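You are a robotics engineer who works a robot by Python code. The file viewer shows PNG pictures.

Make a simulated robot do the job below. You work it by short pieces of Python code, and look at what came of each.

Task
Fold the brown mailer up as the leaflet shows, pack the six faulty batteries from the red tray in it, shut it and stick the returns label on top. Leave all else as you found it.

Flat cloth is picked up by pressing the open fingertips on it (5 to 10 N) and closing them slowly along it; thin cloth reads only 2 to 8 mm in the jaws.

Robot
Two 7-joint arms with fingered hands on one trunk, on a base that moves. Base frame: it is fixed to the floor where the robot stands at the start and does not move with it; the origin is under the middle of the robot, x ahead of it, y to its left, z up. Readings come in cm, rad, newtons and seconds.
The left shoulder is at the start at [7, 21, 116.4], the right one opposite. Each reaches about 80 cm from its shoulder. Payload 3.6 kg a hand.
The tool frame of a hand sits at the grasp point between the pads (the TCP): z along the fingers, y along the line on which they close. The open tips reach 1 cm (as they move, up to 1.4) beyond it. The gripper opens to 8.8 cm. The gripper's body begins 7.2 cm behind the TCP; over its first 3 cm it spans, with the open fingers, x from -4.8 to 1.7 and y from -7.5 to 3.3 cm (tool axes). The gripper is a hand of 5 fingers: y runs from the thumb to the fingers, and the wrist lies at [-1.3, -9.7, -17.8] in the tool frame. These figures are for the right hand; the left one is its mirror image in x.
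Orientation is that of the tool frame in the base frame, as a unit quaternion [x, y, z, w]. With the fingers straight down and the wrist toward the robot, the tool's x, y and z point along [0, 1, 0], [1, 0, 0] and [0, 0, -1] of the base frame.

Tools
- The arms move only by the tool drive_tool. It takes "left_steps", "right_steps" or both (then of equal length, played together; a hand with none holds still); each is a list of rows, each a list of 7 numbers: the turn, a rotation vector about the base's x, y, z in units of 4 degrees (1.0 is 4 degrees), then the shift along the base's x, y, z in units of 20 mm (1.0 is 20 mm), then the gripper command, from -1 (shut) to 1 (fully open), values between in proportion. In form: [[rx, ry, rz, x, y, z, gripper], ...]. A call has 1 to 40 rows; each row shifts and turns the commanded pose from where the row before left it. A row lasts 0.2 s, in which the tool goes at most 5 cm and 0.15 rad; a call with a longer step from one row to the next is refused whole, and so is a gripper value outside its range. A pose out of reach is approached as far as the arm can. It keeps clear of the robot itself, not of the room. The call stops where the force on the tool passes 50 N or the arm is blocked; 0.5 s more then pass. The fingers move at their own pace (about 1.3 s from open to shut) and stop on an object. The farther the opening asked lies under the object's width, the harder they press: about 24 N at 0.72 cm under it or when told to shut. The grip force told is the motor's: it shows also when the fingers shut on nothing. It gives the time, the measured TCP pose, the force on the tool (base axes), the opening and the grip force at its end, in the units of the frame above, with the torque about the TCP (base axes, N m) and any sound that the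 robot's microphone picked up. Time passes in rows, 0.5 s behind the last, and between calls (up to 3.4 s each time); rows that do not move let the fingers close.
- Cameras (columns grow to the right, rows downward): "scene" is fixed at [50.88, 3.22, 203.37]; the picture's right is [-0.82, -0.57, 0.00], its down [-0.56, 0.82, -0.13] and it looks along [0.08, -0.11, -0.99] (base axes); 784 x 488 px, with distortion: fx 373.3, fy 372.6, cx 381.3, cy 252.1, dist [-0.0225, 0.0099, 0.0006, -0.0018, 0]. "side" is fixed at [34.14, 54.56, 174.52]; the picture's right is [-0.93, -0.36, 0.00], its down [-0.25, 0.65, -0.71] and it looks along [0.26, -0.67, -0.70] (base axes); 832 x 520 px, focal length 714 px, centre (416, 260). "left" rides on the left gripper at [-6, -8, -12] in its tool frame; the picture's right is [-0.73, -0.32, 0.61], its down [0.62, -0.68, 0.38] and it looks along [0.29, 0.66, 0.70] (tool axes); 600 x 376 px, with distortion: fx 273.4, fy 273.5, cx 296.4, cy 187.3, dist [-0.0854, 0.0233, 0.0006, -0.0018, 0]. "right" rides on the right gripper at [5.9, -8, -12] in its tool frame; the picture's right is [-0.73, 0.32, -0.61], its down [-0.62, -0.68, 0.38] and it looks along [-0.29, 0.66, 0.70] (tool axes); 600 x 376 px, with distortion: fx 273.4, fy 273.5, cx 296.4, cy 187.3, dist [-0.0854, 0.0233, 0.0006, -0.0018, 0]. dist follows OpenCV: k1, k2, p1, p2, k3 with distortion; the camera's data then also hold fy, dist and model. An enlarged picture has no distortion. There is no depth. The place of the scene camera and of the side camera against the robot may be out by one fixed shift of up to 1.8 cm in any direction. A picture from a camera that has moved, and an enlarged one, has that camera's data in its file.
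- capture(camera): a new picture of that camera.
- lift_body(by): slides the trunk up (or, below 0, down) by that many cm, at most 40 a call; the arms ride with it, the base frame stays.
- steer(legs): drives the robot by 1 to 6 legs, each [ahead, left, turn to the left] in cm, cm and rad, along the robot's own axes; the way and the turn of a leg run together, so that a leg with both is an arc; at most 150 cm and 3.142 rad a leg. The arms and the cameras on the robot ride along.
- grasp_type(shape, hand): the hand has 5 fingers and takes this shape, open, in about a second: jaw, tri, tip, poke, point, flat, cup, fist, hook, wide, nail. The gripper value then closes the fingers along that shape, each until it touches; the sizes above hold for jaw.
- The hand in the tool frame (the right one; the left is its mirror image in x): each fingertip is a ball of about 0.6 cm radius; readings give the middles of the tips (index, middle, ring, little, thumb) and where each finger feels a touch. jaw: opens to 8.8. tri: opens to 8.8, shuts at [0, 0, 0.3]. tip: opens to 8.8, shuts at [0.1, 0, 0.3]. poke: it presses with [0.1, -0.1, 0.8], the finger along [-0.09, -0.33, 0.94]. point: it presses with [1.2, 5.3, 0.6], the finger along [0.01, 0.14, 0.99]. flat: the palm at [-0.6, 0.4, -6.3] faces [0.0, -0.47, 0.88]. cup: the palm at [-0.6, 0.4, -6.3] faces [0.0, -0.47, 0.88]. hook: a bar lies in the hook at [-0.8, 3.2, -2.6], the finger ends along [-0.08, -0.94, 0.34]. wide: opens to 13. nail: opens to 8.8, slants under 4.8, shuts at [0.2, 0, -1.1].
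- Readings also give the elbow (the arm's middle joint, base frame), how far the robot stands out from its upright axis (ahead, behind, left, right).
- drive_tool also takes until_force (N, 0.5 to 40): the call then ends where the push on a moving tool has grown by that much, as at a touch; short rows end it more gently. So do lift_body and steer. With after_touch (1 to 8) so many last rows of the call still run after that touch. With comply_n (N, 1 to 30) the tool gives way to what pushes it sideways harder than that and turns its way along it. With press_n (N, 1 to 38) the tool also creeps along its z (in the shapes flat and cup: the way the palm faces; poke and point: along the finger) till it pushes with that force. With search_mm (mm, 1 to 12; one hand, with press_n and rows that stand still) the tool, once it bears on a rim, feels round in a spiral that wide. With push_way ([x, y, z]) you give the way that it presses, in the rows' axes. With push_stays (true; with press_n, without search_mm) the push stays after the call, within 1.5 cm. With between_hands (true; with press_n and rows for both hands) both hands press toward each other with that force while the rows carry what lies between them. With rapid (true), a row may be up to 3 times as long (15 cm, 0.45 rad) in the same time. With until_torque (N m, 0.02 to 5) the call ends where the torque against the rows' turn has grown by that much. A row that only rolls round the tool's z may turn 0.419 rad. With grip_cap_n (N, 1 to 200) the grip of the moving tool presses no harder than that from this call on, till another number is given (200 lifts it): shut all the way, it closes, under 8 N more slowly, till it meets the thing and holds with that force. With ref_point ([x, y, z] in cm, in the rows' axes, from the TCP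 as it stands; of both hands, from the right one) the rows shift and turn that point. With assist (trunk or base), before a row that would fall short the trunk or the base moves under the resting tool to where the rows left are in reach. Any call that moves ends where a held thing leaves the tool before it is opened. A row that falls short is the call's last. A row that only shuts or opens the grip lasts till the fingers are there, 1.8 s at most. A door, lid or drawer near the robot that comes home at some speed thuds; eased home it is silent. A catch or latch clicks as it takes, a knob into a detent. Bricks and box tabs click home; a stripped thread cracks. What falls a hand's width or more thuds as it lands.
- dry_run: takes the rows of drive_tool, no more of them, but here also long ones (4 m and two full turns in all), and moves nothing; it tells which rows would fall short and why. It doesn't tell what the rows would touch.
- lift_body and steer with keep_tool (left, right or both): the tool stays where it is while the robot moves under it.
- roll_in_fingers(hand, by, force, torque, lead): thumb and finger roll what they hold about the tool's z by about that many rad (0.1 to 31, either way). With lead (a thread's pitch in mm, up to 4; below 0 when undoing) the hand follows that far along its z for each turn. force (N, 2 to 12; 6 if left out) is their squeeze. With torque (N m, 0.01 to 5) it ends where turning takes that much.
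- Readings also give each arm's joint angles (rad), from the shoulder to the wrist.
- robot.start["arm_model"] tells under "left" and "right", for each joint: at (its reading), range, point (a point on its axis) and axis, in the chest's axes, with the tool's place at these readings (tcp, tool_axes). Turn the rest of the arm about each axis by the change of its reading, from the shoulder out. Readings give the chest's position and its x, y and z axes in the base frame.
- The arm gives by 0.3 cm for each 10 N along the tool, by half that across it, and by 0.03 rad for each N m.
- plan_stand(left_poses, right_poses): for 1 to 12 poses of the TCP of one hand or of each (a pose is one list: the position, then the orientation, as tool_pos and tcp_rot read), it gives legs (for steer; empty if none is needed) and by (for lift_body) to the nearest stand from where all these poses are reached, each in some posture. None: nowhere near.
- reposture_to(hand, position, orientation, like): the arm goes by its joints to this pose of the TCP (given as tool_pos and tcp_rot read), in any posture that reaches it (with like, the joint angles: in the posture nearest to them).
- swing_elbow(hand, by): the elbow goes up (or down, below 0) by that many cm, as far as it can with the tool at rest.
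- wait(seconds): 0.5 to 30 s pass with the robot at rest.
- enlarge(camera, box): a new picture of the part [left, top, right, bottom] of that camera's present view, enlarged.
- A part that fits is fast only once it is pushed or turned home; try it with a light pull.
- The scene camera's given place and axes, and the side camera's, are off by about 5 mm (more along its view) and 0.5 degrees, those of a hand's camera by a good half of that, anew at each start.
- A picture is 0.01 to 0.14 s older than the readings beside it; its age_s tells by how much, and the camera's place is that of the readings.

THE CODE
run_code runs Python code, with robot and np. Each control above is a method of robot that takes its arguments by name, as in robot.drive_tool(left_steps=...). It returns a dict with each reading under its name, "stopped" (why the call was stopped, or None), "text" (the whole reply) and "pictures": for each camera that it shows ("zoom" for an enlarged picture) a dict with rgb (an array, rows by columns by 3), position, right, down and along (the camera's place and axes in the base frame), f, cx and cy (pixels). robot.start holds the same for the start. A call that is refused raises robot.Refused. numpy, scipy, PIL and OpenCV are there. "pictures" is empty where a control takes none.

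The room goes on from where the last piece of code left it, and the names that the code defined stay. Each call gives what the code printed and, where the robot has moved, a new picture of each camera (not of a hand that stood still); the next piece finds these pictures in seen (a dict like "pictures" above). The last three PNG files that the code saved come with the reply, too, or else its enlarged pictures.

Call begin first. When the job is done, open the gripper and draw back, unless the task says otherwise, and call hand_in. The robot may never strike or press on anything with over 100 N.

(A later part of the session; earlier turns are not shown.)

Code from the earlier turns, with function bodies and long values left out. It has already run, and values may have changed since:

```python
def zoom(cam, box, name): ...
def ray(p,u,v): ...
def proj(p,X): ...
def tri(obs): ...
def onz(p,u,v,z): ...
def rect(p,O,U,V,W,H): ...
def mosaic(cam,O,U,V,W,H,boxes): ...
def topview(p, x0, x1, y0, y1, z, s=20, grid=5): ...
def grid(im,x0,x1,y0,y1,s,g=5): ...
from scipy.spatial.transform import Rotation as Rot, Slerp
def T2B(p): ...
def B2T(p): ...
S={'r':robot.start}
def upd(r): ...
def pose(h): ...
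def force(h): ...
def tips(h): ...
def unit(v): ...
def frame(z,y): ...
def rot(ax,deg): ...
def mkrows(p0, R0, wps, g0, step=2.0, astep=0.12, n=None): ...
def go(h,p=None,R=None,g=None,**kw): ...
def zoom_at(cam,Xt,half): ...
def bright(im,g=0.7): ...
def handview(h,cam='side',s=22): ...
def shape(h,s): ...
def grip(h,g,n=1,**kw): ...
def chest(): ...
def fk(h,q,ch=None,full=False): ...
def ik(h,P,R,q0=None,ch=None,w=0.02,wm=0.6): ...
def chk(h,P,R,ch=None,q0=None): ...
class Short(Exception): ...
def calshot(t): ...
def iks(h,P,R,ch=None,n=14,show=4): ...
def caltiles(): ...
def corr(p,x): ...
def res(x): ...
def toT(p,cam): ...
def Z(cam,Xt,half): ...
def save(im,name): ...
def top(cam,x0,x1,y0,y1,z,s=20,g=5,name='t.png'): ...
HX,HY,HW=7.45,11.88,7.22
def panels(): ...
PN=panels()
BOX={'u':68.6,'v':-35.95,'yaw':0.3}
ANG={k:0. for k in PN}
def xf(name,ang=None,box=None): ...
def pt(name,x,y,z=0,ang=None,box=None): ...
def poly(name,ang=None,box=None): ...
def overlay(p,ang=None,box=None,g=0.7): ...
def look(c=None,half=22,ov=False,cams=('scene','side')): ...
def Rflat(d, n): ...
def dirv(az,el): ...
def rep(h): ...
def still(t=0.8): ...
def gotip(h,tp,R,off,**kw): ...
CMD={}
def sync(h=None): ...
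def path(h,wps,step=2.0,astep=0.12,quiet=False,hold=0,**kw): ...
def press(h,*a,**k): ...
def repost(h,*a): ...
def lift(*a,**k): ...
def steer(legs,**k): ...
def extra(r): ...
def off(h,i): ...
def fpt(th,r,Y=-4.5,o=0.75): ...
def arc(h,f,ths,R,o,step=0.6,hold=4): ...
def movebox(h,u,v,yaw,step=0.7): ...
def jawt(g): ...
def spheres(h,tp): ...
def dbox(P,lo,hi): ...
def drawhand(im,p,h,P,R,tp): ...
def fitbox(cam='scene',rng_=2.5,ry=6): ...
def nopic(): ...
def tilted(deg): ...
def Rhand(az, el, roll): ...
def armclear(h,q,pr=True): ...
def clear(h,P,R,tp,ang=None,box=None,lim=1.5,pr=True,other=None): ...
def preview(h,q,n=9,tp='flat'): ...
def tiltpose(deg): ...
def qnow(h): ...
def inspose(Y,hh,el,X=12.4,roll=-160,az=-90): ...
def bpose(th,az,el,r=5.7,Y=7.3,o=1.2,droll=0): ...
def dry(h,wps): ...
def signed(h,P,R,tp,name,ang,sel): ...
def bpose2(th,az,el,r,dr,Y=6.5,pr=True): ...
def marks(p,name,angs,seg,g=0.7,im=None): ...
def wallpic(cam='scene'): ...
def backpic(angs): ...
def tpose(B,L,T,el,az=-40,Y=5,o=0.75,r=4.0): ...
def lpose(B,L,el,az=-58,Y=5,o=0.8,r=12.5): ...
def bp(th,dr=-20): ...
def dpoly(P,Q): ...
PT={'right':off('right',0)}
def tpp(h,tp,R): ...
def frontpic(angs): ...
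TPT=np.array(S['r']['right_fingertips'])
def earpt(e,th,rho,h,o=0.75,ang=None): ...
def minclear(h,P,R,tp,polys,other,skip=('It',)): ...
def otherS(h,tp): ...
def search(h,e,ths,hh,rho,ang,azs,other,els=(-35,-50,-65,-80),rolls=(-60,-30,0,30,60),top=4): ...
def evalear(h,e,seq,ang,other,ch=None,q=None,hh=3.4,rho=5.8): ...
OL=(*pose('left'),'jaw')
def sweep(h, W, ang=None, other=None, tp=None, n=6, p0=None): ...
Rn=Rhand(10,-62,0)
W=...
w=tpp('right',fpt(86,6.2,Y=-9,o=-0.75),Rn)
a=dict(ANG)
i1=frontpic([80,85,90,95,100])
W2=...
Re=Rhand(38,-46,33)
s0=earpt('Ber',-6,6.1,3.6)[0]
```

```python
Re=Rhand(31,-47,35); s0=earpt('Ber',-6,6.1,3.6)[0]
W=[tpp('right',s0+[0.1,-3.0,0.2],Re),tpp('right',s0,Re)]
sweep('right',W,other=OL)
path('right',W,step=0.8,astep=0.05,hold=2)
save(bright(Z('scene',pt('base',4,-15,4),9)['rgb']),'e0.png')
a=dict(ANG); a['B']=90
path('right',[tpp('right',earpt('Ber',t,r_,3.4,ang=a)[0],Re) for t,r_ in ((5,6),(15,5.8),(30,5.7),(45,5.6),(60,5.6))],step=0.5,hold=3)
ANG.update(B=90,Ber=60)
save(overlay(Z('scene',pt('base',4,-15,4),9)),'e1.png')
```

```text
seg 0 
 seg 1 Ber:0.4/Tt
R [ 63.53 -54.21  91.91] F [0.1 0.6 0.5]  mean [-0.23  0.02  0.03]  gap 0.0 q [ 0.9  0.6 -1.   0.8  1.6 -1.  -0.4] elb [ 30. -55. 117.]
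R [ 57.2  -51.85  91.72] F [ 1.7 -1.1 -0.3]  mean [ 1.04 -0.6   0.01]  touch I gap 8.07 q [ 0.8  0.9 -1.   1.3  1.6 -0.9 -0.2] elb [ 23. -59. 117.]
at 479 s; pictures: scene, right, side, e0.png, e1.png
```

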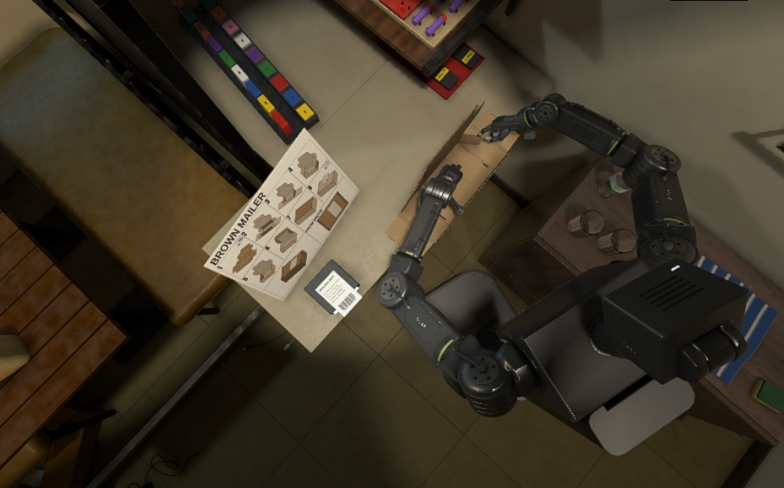

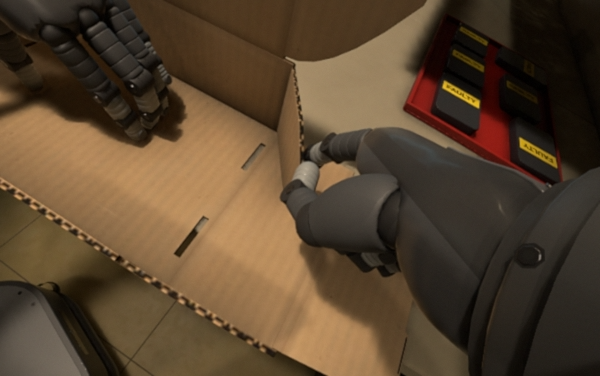

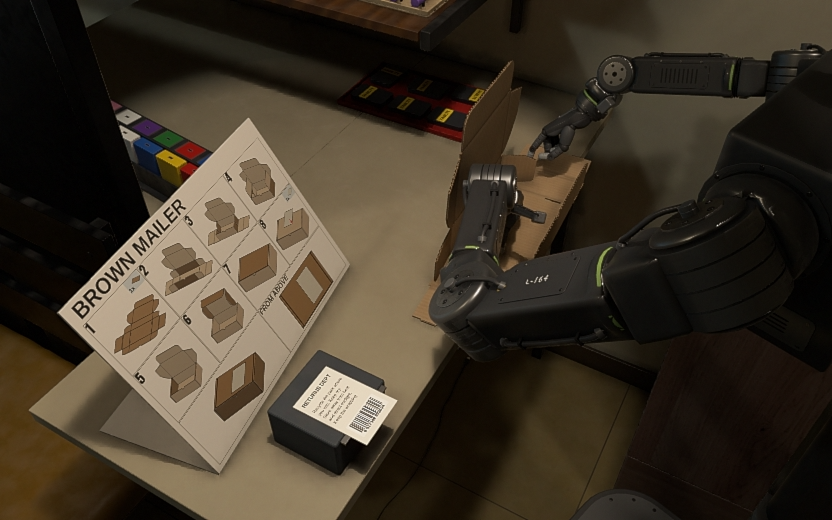

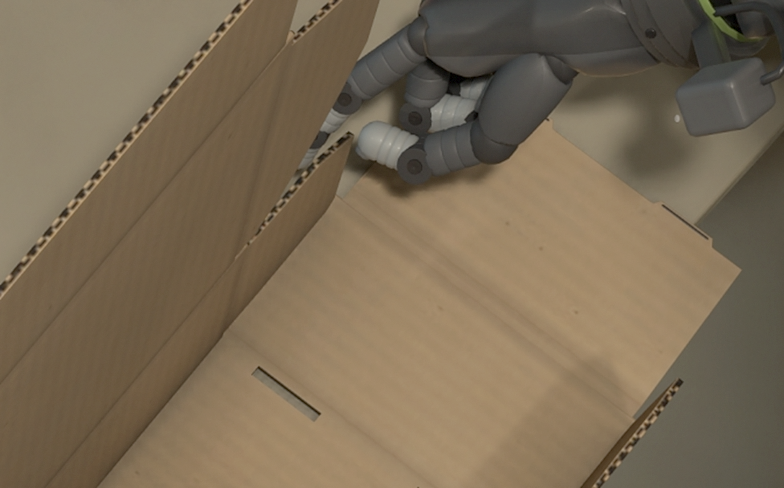

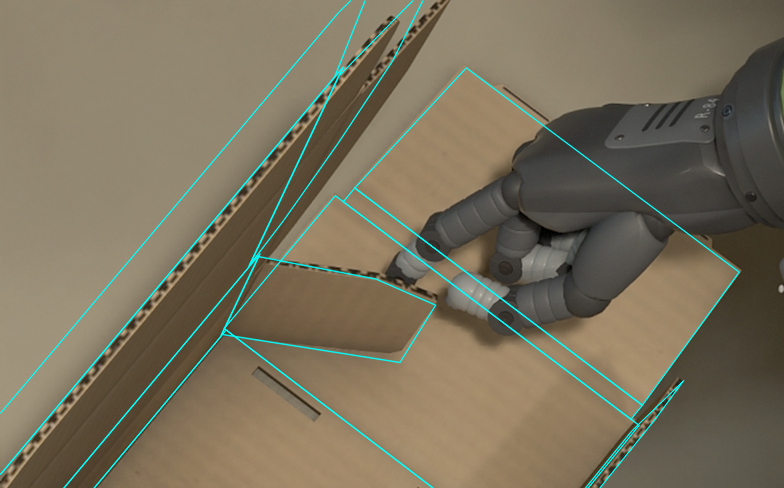

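```python
def earpic(e,angs):
    sx=1 if e[0]=='B' else -1; sy=1 if e[-1]=='l' else -1
    p=Z('scene',pt('base',sx*2,sy*11,5),8)
    return marks(p,e,angs,(e,(sx*(HX+7),sy*11.8),(sx*(HX+6.7),sy*16)))
Re2=Rhand(40,-45,35)
path('right',[tpp('right',earpt('Ber',t,5.6,3.4)[0],R) for t,R in ((75,Re),(90,Re2),(105,Re2),(116,Re2),(126,Re2))],step=0.5,astep=0.05,hold=3)
i1=earpic('Ber',[110,115,120,125,130])
path('right',[tpp('right',earpt('Ber',t,5.6,3.4)[0],Re2) for t in (110,95,80,70)],step=0.7,hold=2)
i2=earpic('Ber',[80,85,90,95,100])
save(np.hstack([i1,i2]),'w.png')
```

```text
R [ 56.61 -46.51  91.75] F [-0.9 -0.6  0.4]  mean [-0.53 -0.43  0.1 ]  touch I gap 0.0 q [ 0.7  0.8 -1.   1.4  1.6 -0.9 -0.2] elb [ 23. -58. 116.]
R [ 56.71 -51.66  91.7 ] F [-0.2 -0.3  0.1]  mean [ 0.16 -0.17  0.66]  gap 0.0 q [ 0.8  0.8 -1.   1.2  1.7 -1.  -0.4] elb [ 24. -58. 116.]
at 488 s; pictures: scene, right, side, w.png
```

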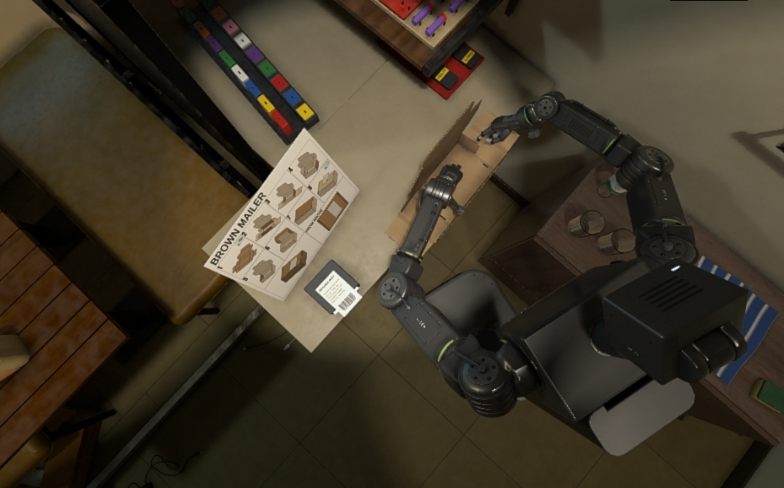

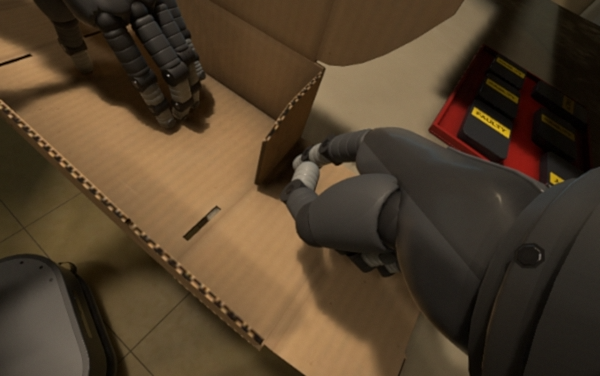

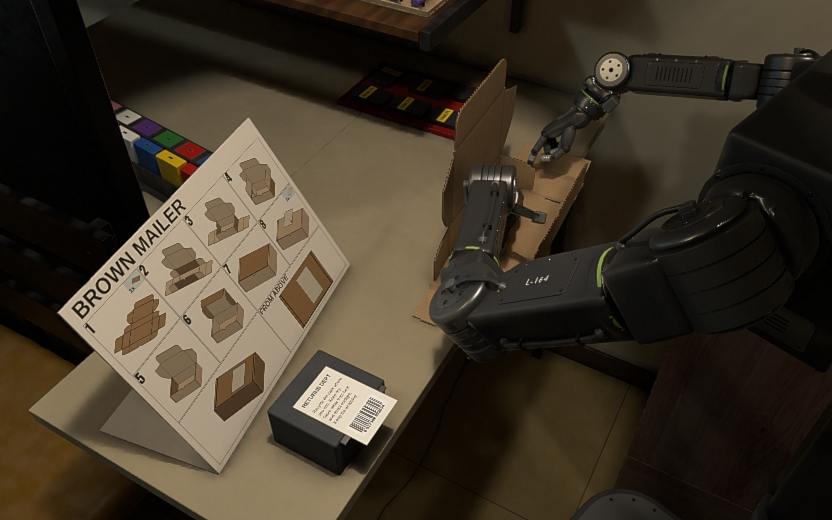

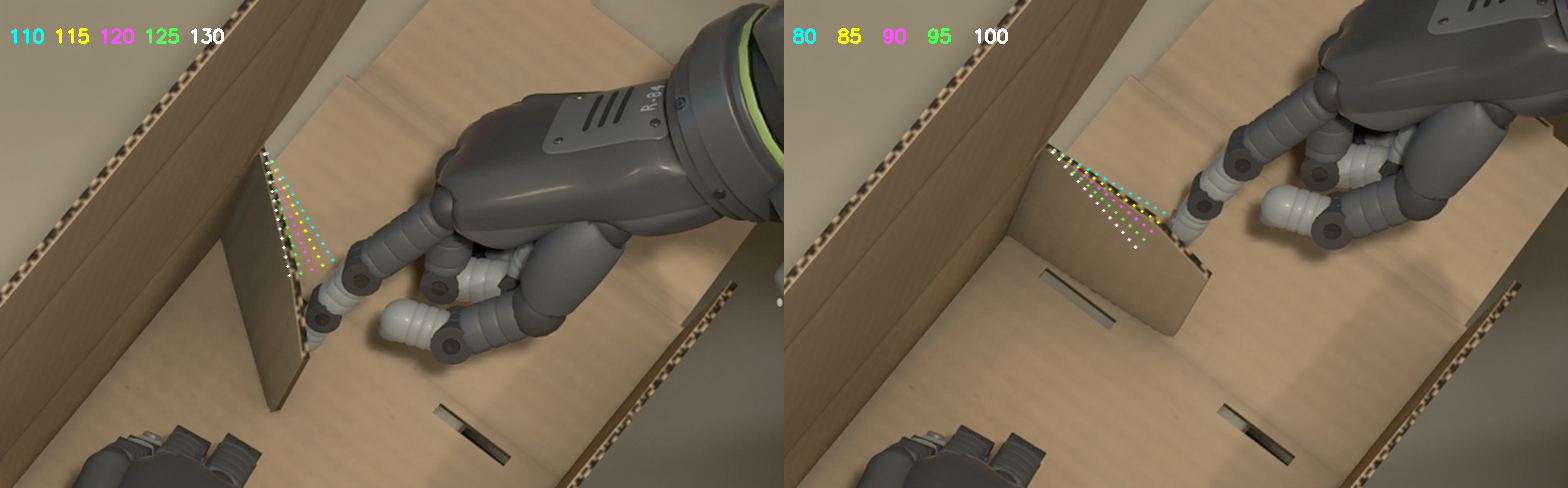

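```python
path('right',[tpp('right',earpt('Ber',t,5.6,3.4)[0],Re2) for t in (85,100,115,125,133)],step=0.6,hold=2)
path('right',[tpp('right',earpt('Ber',t,5.6,3.4)[0],Re2) for t in (120,105,90,75,60)],step=0.8,hold=2)
save(earpic('Ber',[80,85,90,95,100]),'w.png')
ANG.update(Ber=91,B=89,L=3,F=89)
SEQF=[(-8,15,-38,5),(20,18,-38,5),(50,25,-38,5),(75,38,-38,10),(100,50,-38,15),(120,55,-40,15),(133,58,-42,15)]
WF=evalear('right','Fer',SEQF,ANG,OL,hh=3.6,rho=5.4)
s0=earpt('Fer',-8,5.4,3.6)[0]
W=[tpp('right',pt('base',2,-21,11),Re2),tpp('right',pt('base',-10,-19,11),Rhand(20,-42,10)),tpp('right',s0+[-1.5,0,0.5],Rhand(15,-38,5)),WF[0]]
sweep('right',W,other=OL); dry('right',W+WF)
```

```text
R [ 57.13 -45.82  91.61] F [-0.   0.2  0.3]  mean [-0.24 -0.88 -0.16]  touch I gap 8.07 q [ 0.8  0.8 -1.   1.4  1.6 -0.9 -0.2] elb [ 24. -58. 115.]
R [ 57.3  -52.35  91.69] F [0.3 0.6 0.1]  mean [-0.22 -0.36  0.24]  gap 0.0 q [ 0.8  0.8 -1.   1.1  1.7 -1.  -0.4] elb [ 24. -58. 116.]
-8 err 0.0 marg 0.67 j4    Fer:-0.0/It
20 err 0.0 marg 0.77 j4    Fer:-0.0/It
50 err 0.0 marg 0.85 j6    Fer:-0.0/It
75 err 0.0 marg 0.63 j6    Fer:-0.0/It
100 err 0.0 marg 0.43 j6    Fer:0.0/It
120 err 0.0 marg 0.38 j6    Fer:0.0/It
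133 err 0.0 marg 0.35 j6    F:0.9/T Fer:0.0/It
 seg 0 
 seg 1 
 seg 2 
 seg 3 Fer:0.7/It
every row is in reach
right fingertips at the last pose, as now bent (base frame): [[49.7, -50.6, 91.8], [47.0, -56.5, 96.1], [47.7, -57.7, 96.3], [48.4, -58.5, 96.4], [47.7, -52.4, 94.1]]
at 496 s; pictures: scene, right, side, w.png
```

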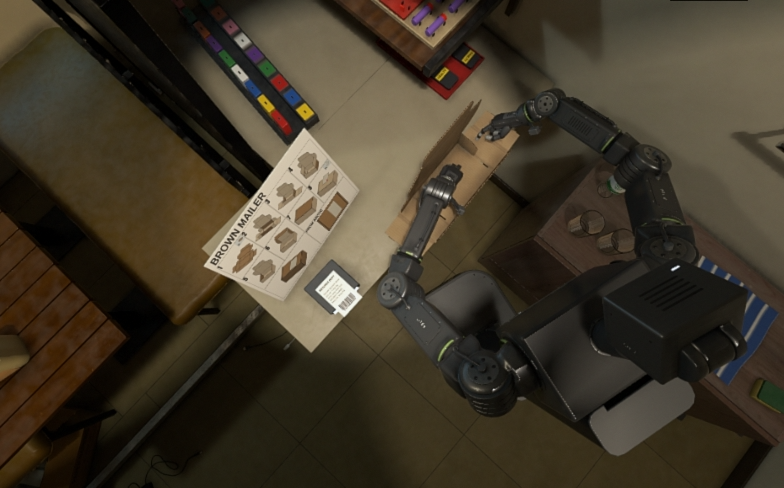

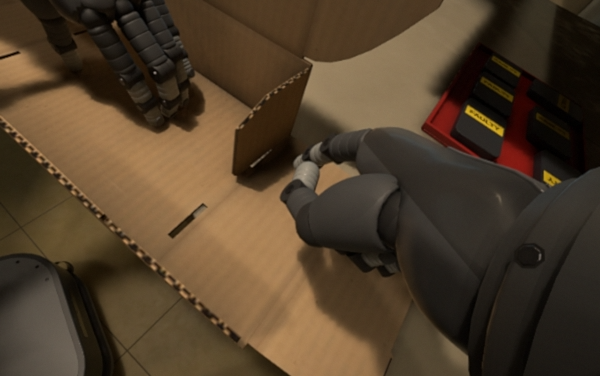

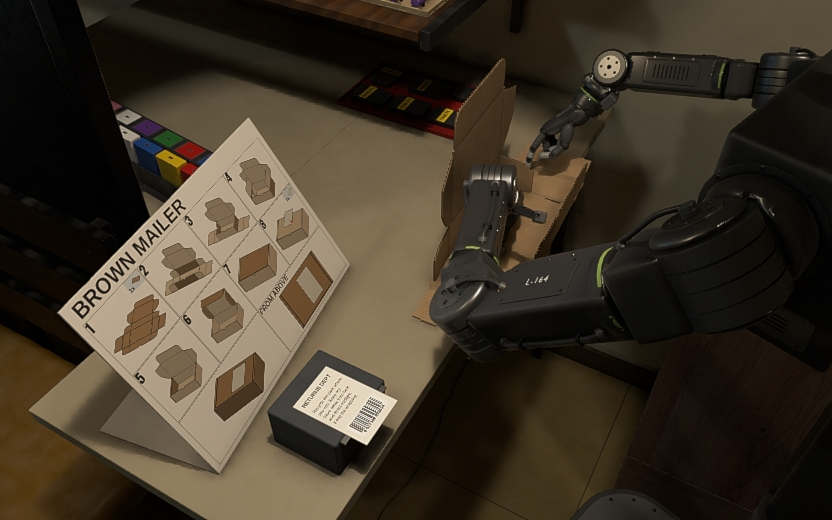

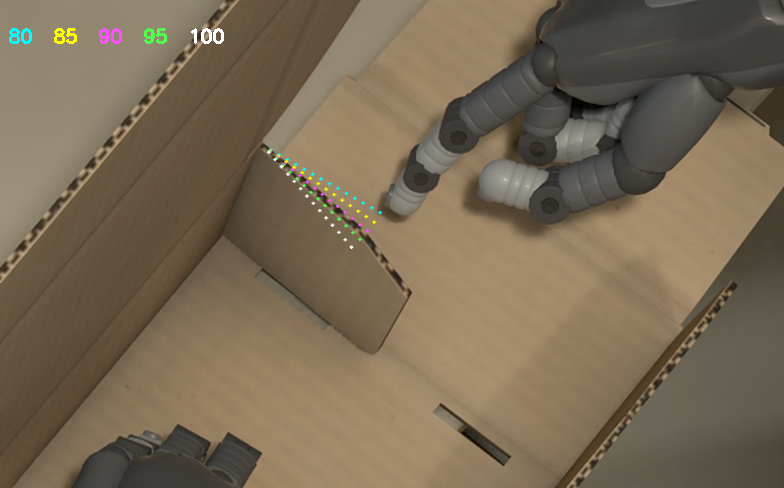

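```python
def earpath(h,e,seq,ths,hh,rho):
    T=np.array(seq,float); W=[]
    for t in ths:
        az,el,ro=[np.interp(t,T[:,0],T[:,i]) for i in (1,2,3)]
        W.append(tpp(h,earpt(e,t,rho,hh)[0],Rhand(az,el,ro)))
    return W
path('right',W,step=2)
path('right',earpath('right','Fer',SEQF,(5,20,35,50,65,80,95,110,122,133),3.6,5.4),step=0.5,astep=0.06,hold=3)
i1=earpic('Fer',[115,120,125,130,135])
path('right',earpath('right','Fer',SEQF,(120,105,90,75,60),3.6,5.4),step=0.8,hold=2)
i2=earpic('Fer',[80,85,90,95,100])
save(np.hstack([i1,i2]),'w.png')
```

```text
R [ 45.53 -54.4   91.09] F [-0.  -0.6  0.1]   gap 0.0 q [ 0.4  1.3 -1.   1.8  1.2 -0.3  0. ] elb [ 10. -63. 123.]
R [ 53.11 -48.18  91.72] F [-6.2  0.8  2.7]  mean [-6.46 -1.75  2.06]  touch I gap 0.0 q [ 0.7  0.9 -1.   1.4  1.8 -1.  -0.9] elb [ 22. -59. 117.]
R [ 51.66 -53.41  91.3 ] F [-0.2 -0.  -0.4]  mean [0.11 0.32 0.29]  gap 8.05 q [ 0.6  1.1 -1.   1.6  1.7 -0.6 -0.7] elb [ 15. -62. 119.]
at 512 s; pictures: scene, right, side, w.png
```

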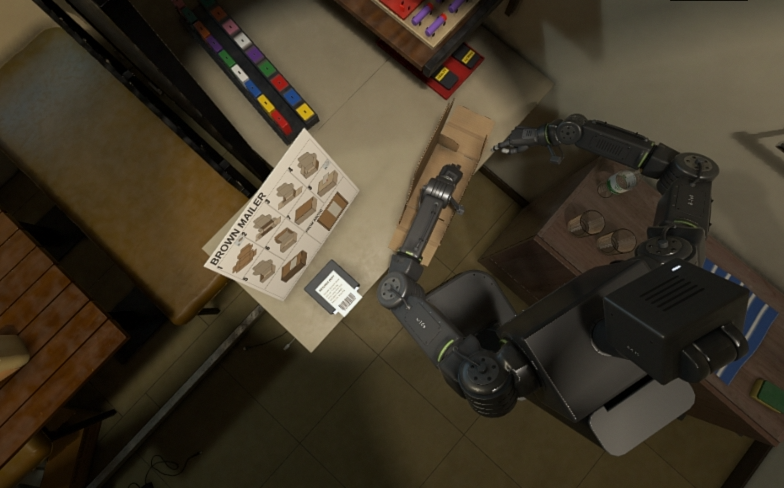

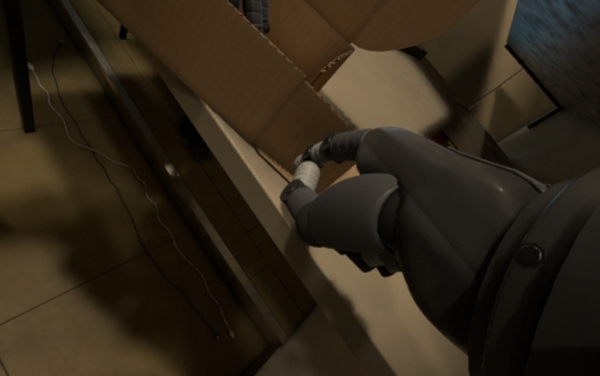

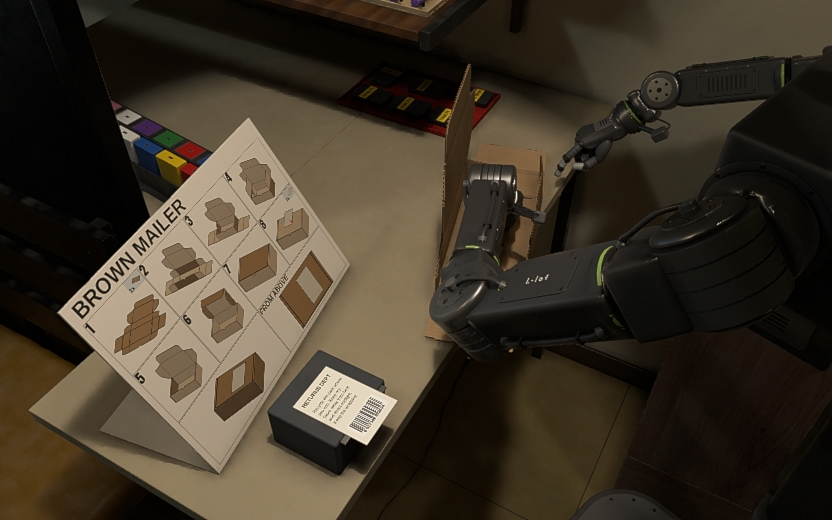

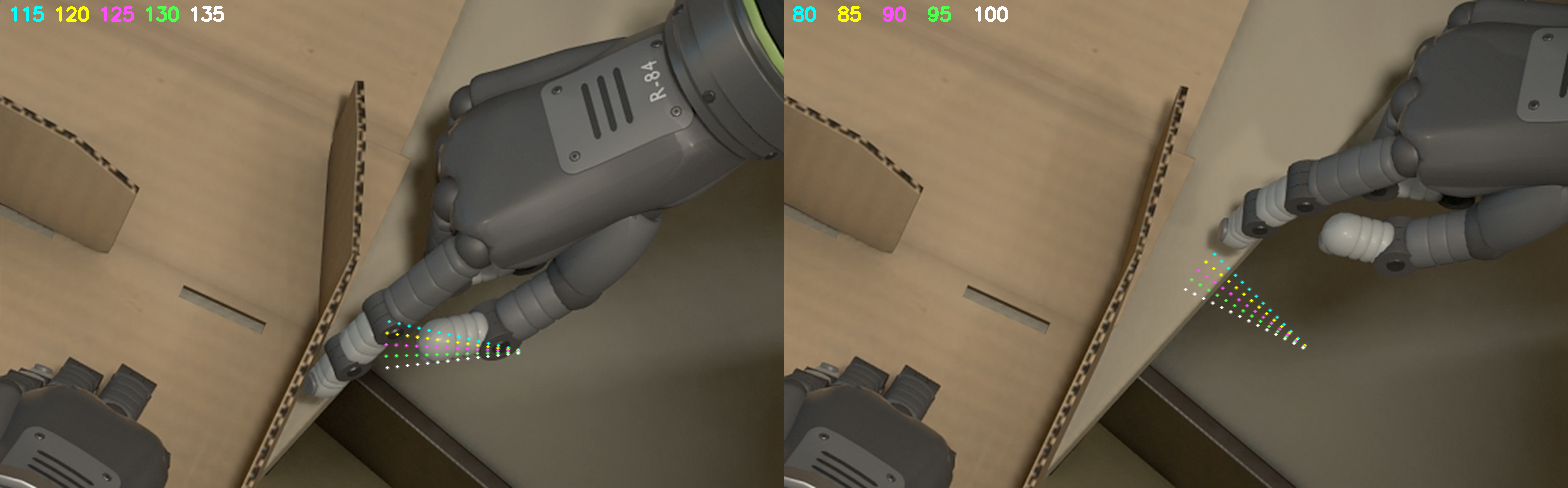

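```python
BOX.update(u=59.5,v=-35,yaw=18)
fitbox(rng_=3,ry=6)
ANG.update(F=93,Fer=3)
rep('left')
look(c=[60,-38,94],half=16,ov=True,cams=['scene'])
p=Z('side',pt('base',-5,-14,3),8); save(bright(p['rgb']),'s.png')
```

```text
box [ 61.15 -32.84  15.88] slots [0.87 0.45 0.76 0.46]
L [ 58.95 -33.15  89.2 ] F [ 1.6  2.7 20.9]  mean [ 1.52  2.79 20.73]  touch MT gap 7.62 q [ 0.8  0.2 -1.2  1.3  0.9 -0.8 -0.2] elb [ 48.   4. 111.]
at 515 s; pictures: scene_z.png, s.png
```

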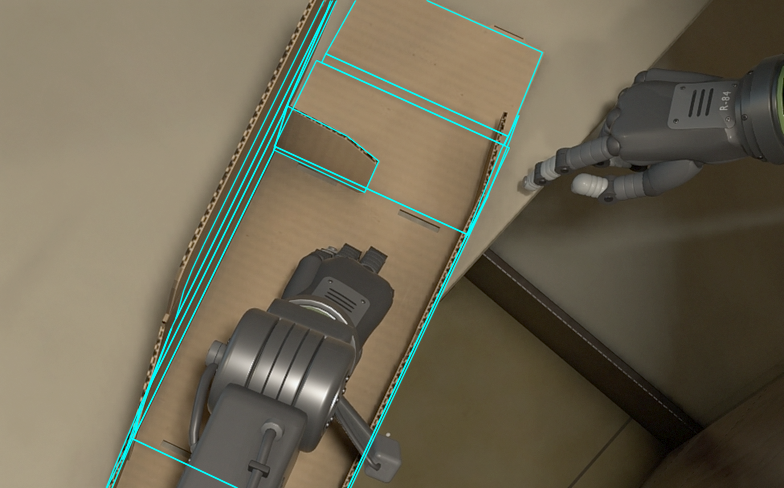

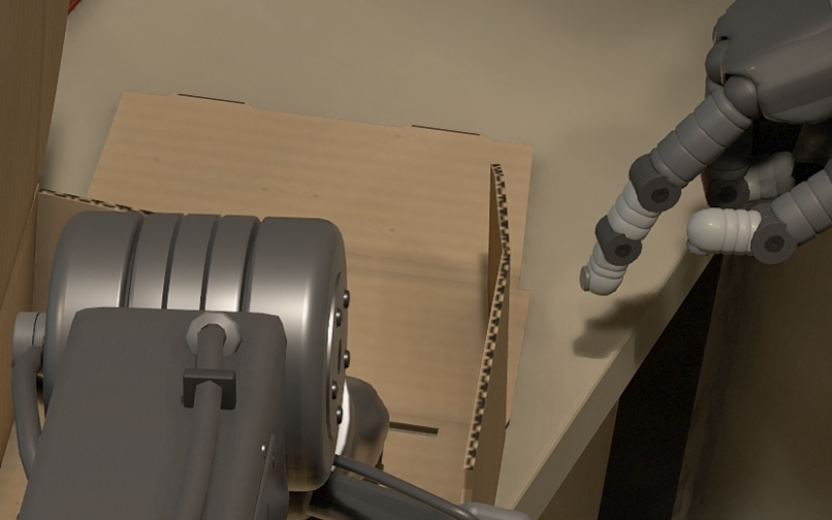

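```python
def RB(az,el,ro): return Rhand(az+BOX['yaw'],el,ro)
ANG.update(F=95,Fer=10,B=87,L=0)
OL=(*pose('left'),'jaw')
Rn=RB(5,-60,0)
W=[tpp('right',pt('base',-10.5,-13,9.5),RB(5,-45,0)),tpp('right',pt('base',-5.3,-10,10),Rn),tpp('right',fpt(105,6.2,Y=-10,o=-0.75),Rn)]
sweep('right',W,other=OL)
w=tpp('right',fpt(81,6.2,Y=-10,o=-0.75),Rn)
SEQF=[(-8,5,-42,5),(20,8,-42,5),(50,15,-42,5),(75,28,-42,10),(100,40,-42,15),(120,46,-44,15),(133,48,-46,15)]
a=dict(ANG); a.update(F=85)
WF=evalear('right','Fer',[(t,az+BOX['yaw'],el,ro) for t,az,el,ro in SEQF],a,OL,hh=1.5,rho=5.5)
dry('right',W+[w]+WF)
```

```text
seg 0 
 seg 1 
 seg 2 F:0.8/Tt
-8 err 0.0 marg 0.84 j6    table:0.9/It Fer:-0.1/I
20 err 0.0 marg 0.77 j6    Fer:-0.0/It Sr:0.9/It
50 err 0.0 marg 0.68 j6    Fer:-0.0/It
75 err 0.0 marg 0.49 j6    Fer:0.0/It
100 err 0.0 marg 0.33 j6    Fer:0.0/It
120 err 0.0 marg 0.30 j6    Fer:0.0/It other:3.5/It
133 err 0.0 marg 0.30 j6    F:0.3/T Fer:-0.0/Tt other:2.5/It
every row is in reach
right fingertips at the last pose, as now bent (base frame): [[54.5, -49.1, 90.1], [52.6, -55.2, 94.8], [53.5, -56.2, 95.1], [54.2, -57.0, 95.2], [52.8, -51.1, 92.6]]
at 517 s; pictures: scene, side
```

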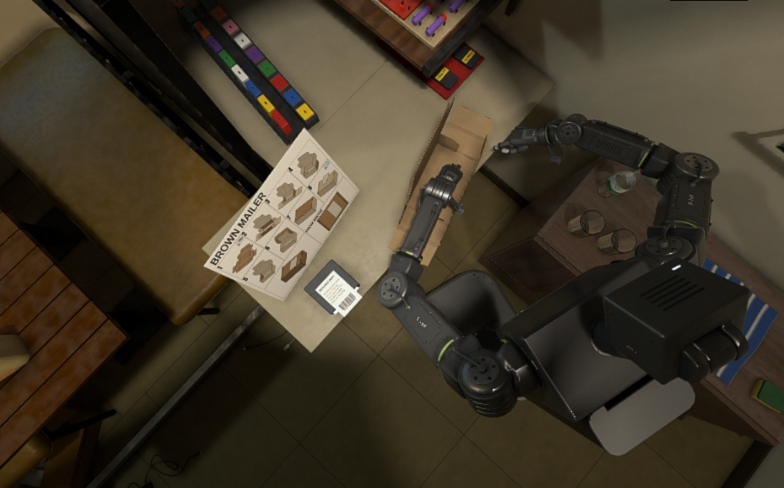

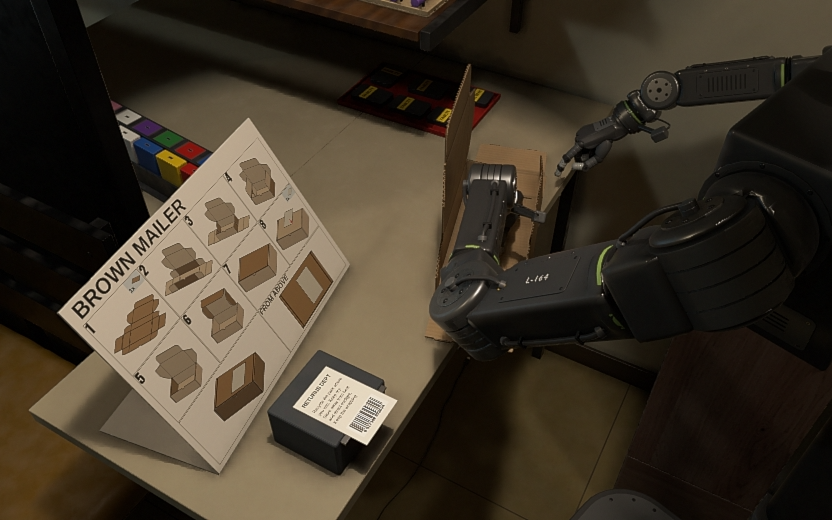

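```python
path('right',[tpp('right',tips('right')[0]+[-1,0,4],RB(10,-42,0))]+W,step=1.5)
path('right',[w],step=0.4,hold=2)
ANG.update(F=84.5)
s0=earpt('Fer',-6,5.5,1.5)[0]
path('right',[tpp('right',fpt(92,6.2,Y=-10,o=-0.75),Rn),tpp('right',pt('base',-6.5,-10,10),Rn),tpp('right',pt('base',-11,-16,10),RB(5,-45,0)),tpp('right',s0+[-1.8,-0.4,3],RB(5,-42,5)),tpp('right',s0,RB(5,-42,5))],step=1.5)
def earpath(h,e,seq,ths,hs,rho):
    T=np.array(seq,float); W=[]
    for t,hh in zip(ths,np.broadcast_to(hs,len(ths))):
        az,el,ro=[np.interp(t,T[:,0],T[:,i]) for i in (1,2,3)]
        W.append(tpp(h,earpt(e,t,rho,hh)[0],RB(az,el,ro)))
    return W
r=path('right',earpath('right','Fer',SEQF,(8,20,35,50,60),(1.4,1.4,1.5,1.7,1.9),5.5),step=0.5,astep=0.06,until_force=4)
still(); rep('right'); fitbox()
ANG.update(Fer=60)
save(overlay(Z('scene',pt('base',-3,-13,4),9)),'e1.png')
```

```text
R [ 54.65 -46.64  95.51] F [ 0.1  0.5 -0.2]   gap 8.05 q [ 0.9  0.9 -1.1  1.7  1.1 -1.1  0.1] elb [ 24. -59. 118.]
R [ 52.19 -47.42  95.83] F [1.3 0.6 0.5]  mean [0.69 0.1  0.15]  touch I gap 0.0 q [ 0.8  1.  -1.1  1.8  1.1 -1.1  0.1] elb [ 21. -61. 119.]
R [ 52.55 -54.18  89.47] F [ 0.  -0.8  0.3]   gap 8.05 q [ 0.6  1.1 -1.1  1.6  1.4 -0.6 -0.3] elb [ 17. -61. 118.]
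R [ 58.32 -51.71  90.33] F [-1.1 -0.9 -0.5]   touch I gap 0.0 q [ 0.8  0.8 -1.   1.3  1.6 -0.8 -0.7] elb [ 23. -59. 116.]
R [ 58.28 -51.71  90.3 ] F [-0.3 -1.  -0.2]  mean [ 0.31 -0.6   0.39]  touch I gap 0.0 q [ 0.8  0.8 -1.   1.3  1.6 -0.8 -0.7] elb [ 23. -59. 116.]
box [ 61.14 -32.86  15.86] slots [0.91 0.51 0.76 0.44]
at 533 s; pictures: scene, right, side, e1.png
```

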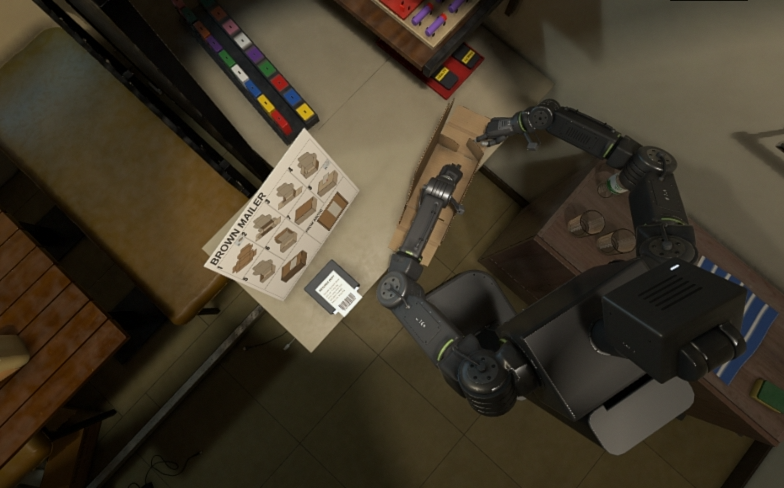

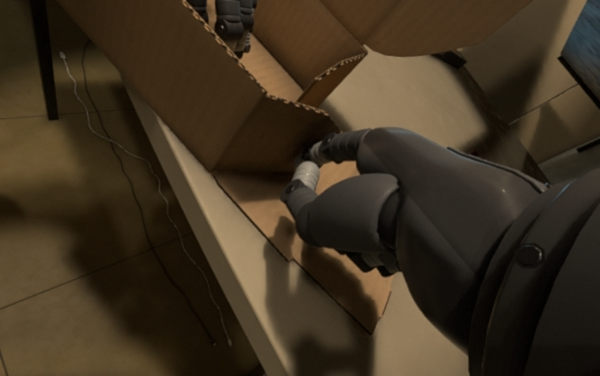

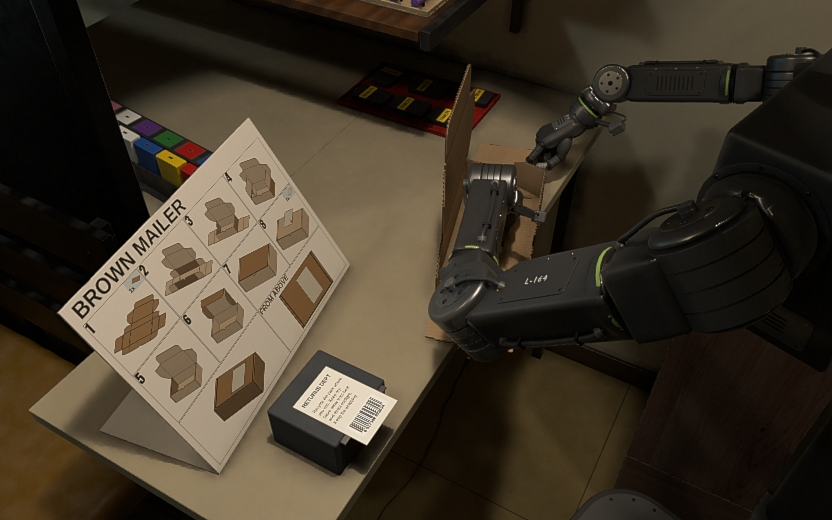

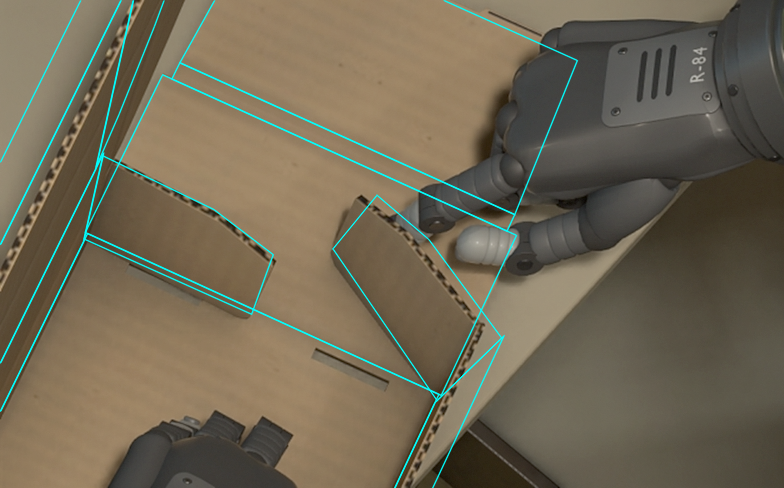

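```python
ANG.update(F=91)
r=path('right',earpath('right','Fer',SEQF,(72,85,98,110,122,133),(2.2,2.5,2.8,3.2,3.6,3.9),5.6),step=0.5,astep=0.06,until_force=4)
still(); rep('right')
i1=earpic('Fer',[115,120,125,130,135])
path('right',earpath('right','Fer',SEQF,(120,105,90,75,60),3.6,5.6),step=0.8,hold=2)
i2=earpic('Fer',[80,85,90,95,100])
save(np.hstack([i1,i2]),'w.png')
```

```text
R [ 58.57 -46.56  92.06] F [ 1.2 -1.6 -0.4]   touch IT gap 8.07 q [ 0.9  0.7 -1.1  1.2  1.7 -1.1 -1. ] elb [ 28. -56. 117.]
R [ 58.56 -46.56  92.06] F [ 1.6 -1.6 -1.4]  mean [ 0.95 -1.51 -0.32]  touch IT gap 0.0 q [ 0.9  0.7 -1.1  1.2  1.7 -1.1 -1. ] elb [ 28. -56. 117.]
R [ 58.4  -51.62  91.62] F [-0.7 -0.2  0.4]  mean [-0.2   0.47  0.18]  gap 0.0 q [ 0.8  0.9 -1.   1.3  1.6 -0.8 -0.7] elb [ 23. -59. 117.]
at 543 s; pictures: scene, right, side, w.png
```

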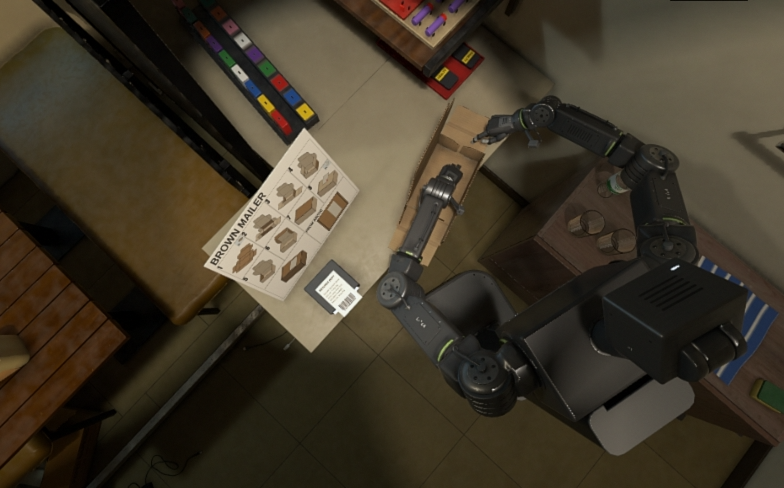

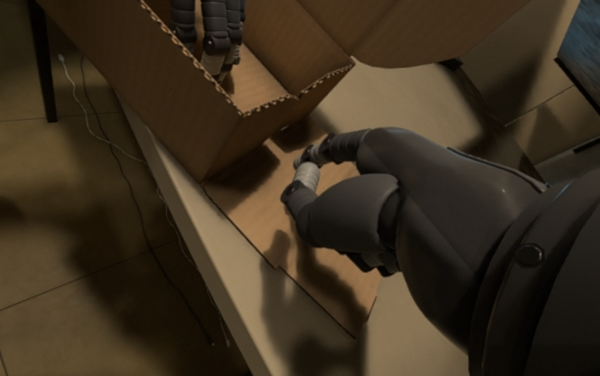

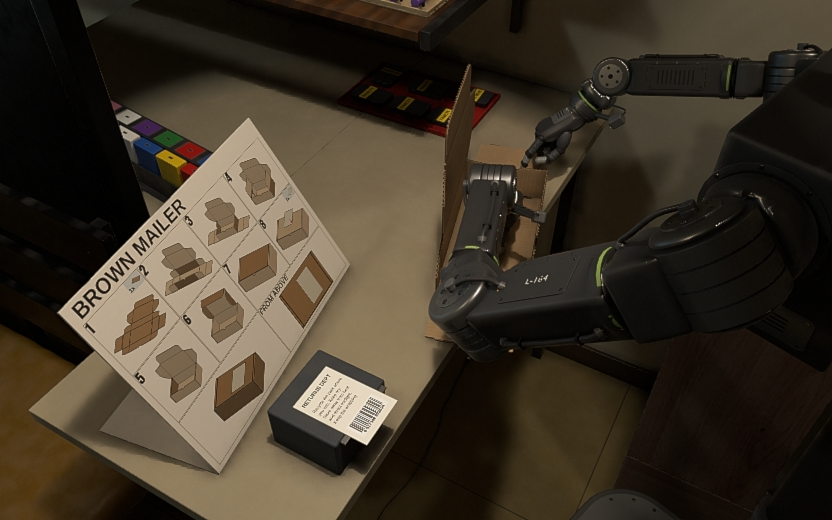

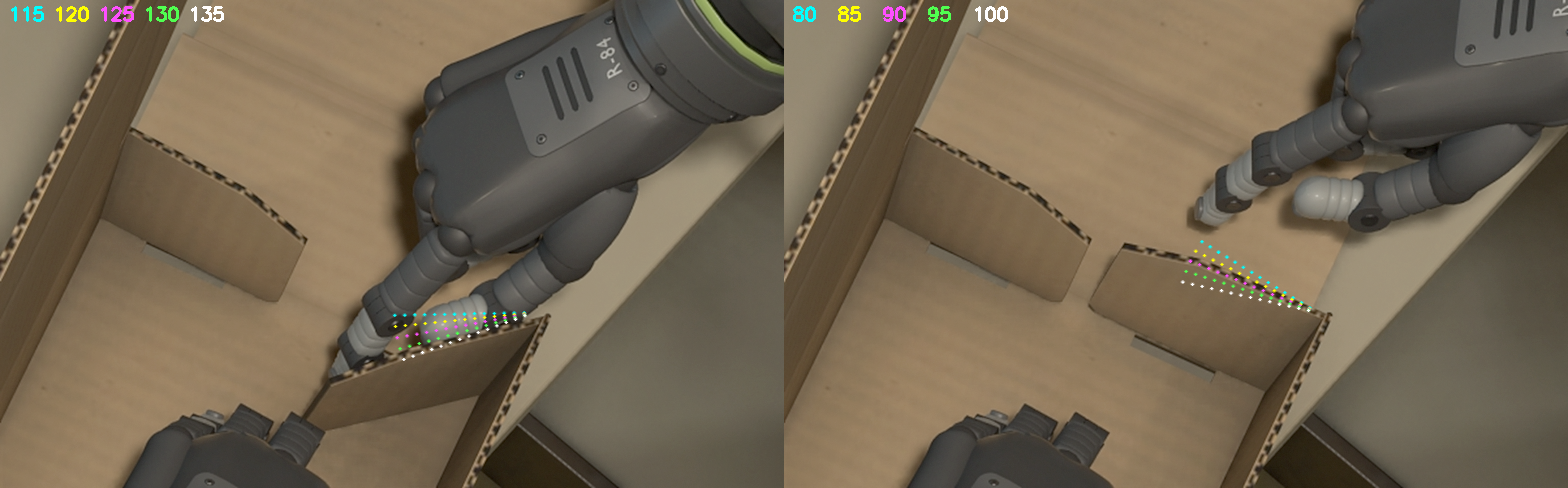

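```python
ANG.update(Fer=90,F=89,B=89,L=2)
path('right',[tpp('right',pt('base',-4,-18,13),RB(15,-42,5))],step=2)
sync('left'); p0,R0=CMD['left']
W=[(p0+[-0.3,0,10],None,None),([56,-15,104],frame([0.1,-0.2,-1],[0.4,-1,0]),None)]
W=[(w[0],R0 if w[1] is None else w[1],None) for w in W]
sweep('left',W,tp='jaw')
path('left',W,step=2)
shape('left','point'); PT['left']=off('left',0); print(S['r']['left_fingertips'])
shape('right','jaw')
fitbox()
def RZ(az,lean=0): 
    y=dirv(az+BOX['yaw'],0); return frame(np.array([0,0,-1.])+y*np.tan(np.radians(lean)),y)
Rr=RZ(48,0); Pr=pt('base',-0.2,-2.8,1.0)
W=[(Pr+[-2,-3,11],Rr,None),(Pr+[0,0,1.2],Rr,None)]
sweep('right',W,tp='jaw',other=(*pose('left'),'point')); chk('right',Pr,Rr); dry('right',W)
look(c=[60,-35,96],half=20,ov=True)
```

```text
R [ 58.07 -54.72 100.99] F [-0.1 -0.   0.7]   gap 0.0 q [ 0.9  1.  -1.   1.5  1.6 -0.9 -0.5] elb [ 21. -62. 121.]
 seg 0 
 seg 1 
L [ 55.79 -14.6  103.03] F [ 0.6 -0.7 -0.4]   gap 8.59 q [ 0.6  0.9 -0.9  2.3  0.8 -0.9  0.2] elb [ 44.  26. 115.]
[[-1.16, 5.38, -0.06], [0.78, -0.75, -4.33], [2.11, -0.98, -4.64], [3.22, -0.9, -5.16], [-1.51, 2.68, -2.08]]
box [ 61.1  -32.86  15.86] slots [0.71 0.75 0.67 0.8 ]
 seg 0 
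 seg 1 
right err 0.00 minmarg 0.46 j6 q [ 0.87  0.51 -1.18  1.22  1.54 -0.95 -0.99] elb [ 31. -52. 114.] wr [ 59. -45. 107.]
every row is in reach
right fingertips at the last pose, as now bent (base frame): [[58.8, -39.0, 90.2], [59.9, -39.9, 90.0], [60.8, -41.0, 90.3], [61.9, -41.7, 91.8], [53.8, -47.4, 90.2]]
at 554 s; pictures: scene, right, left, side, scene_z.png, side_z.png
```

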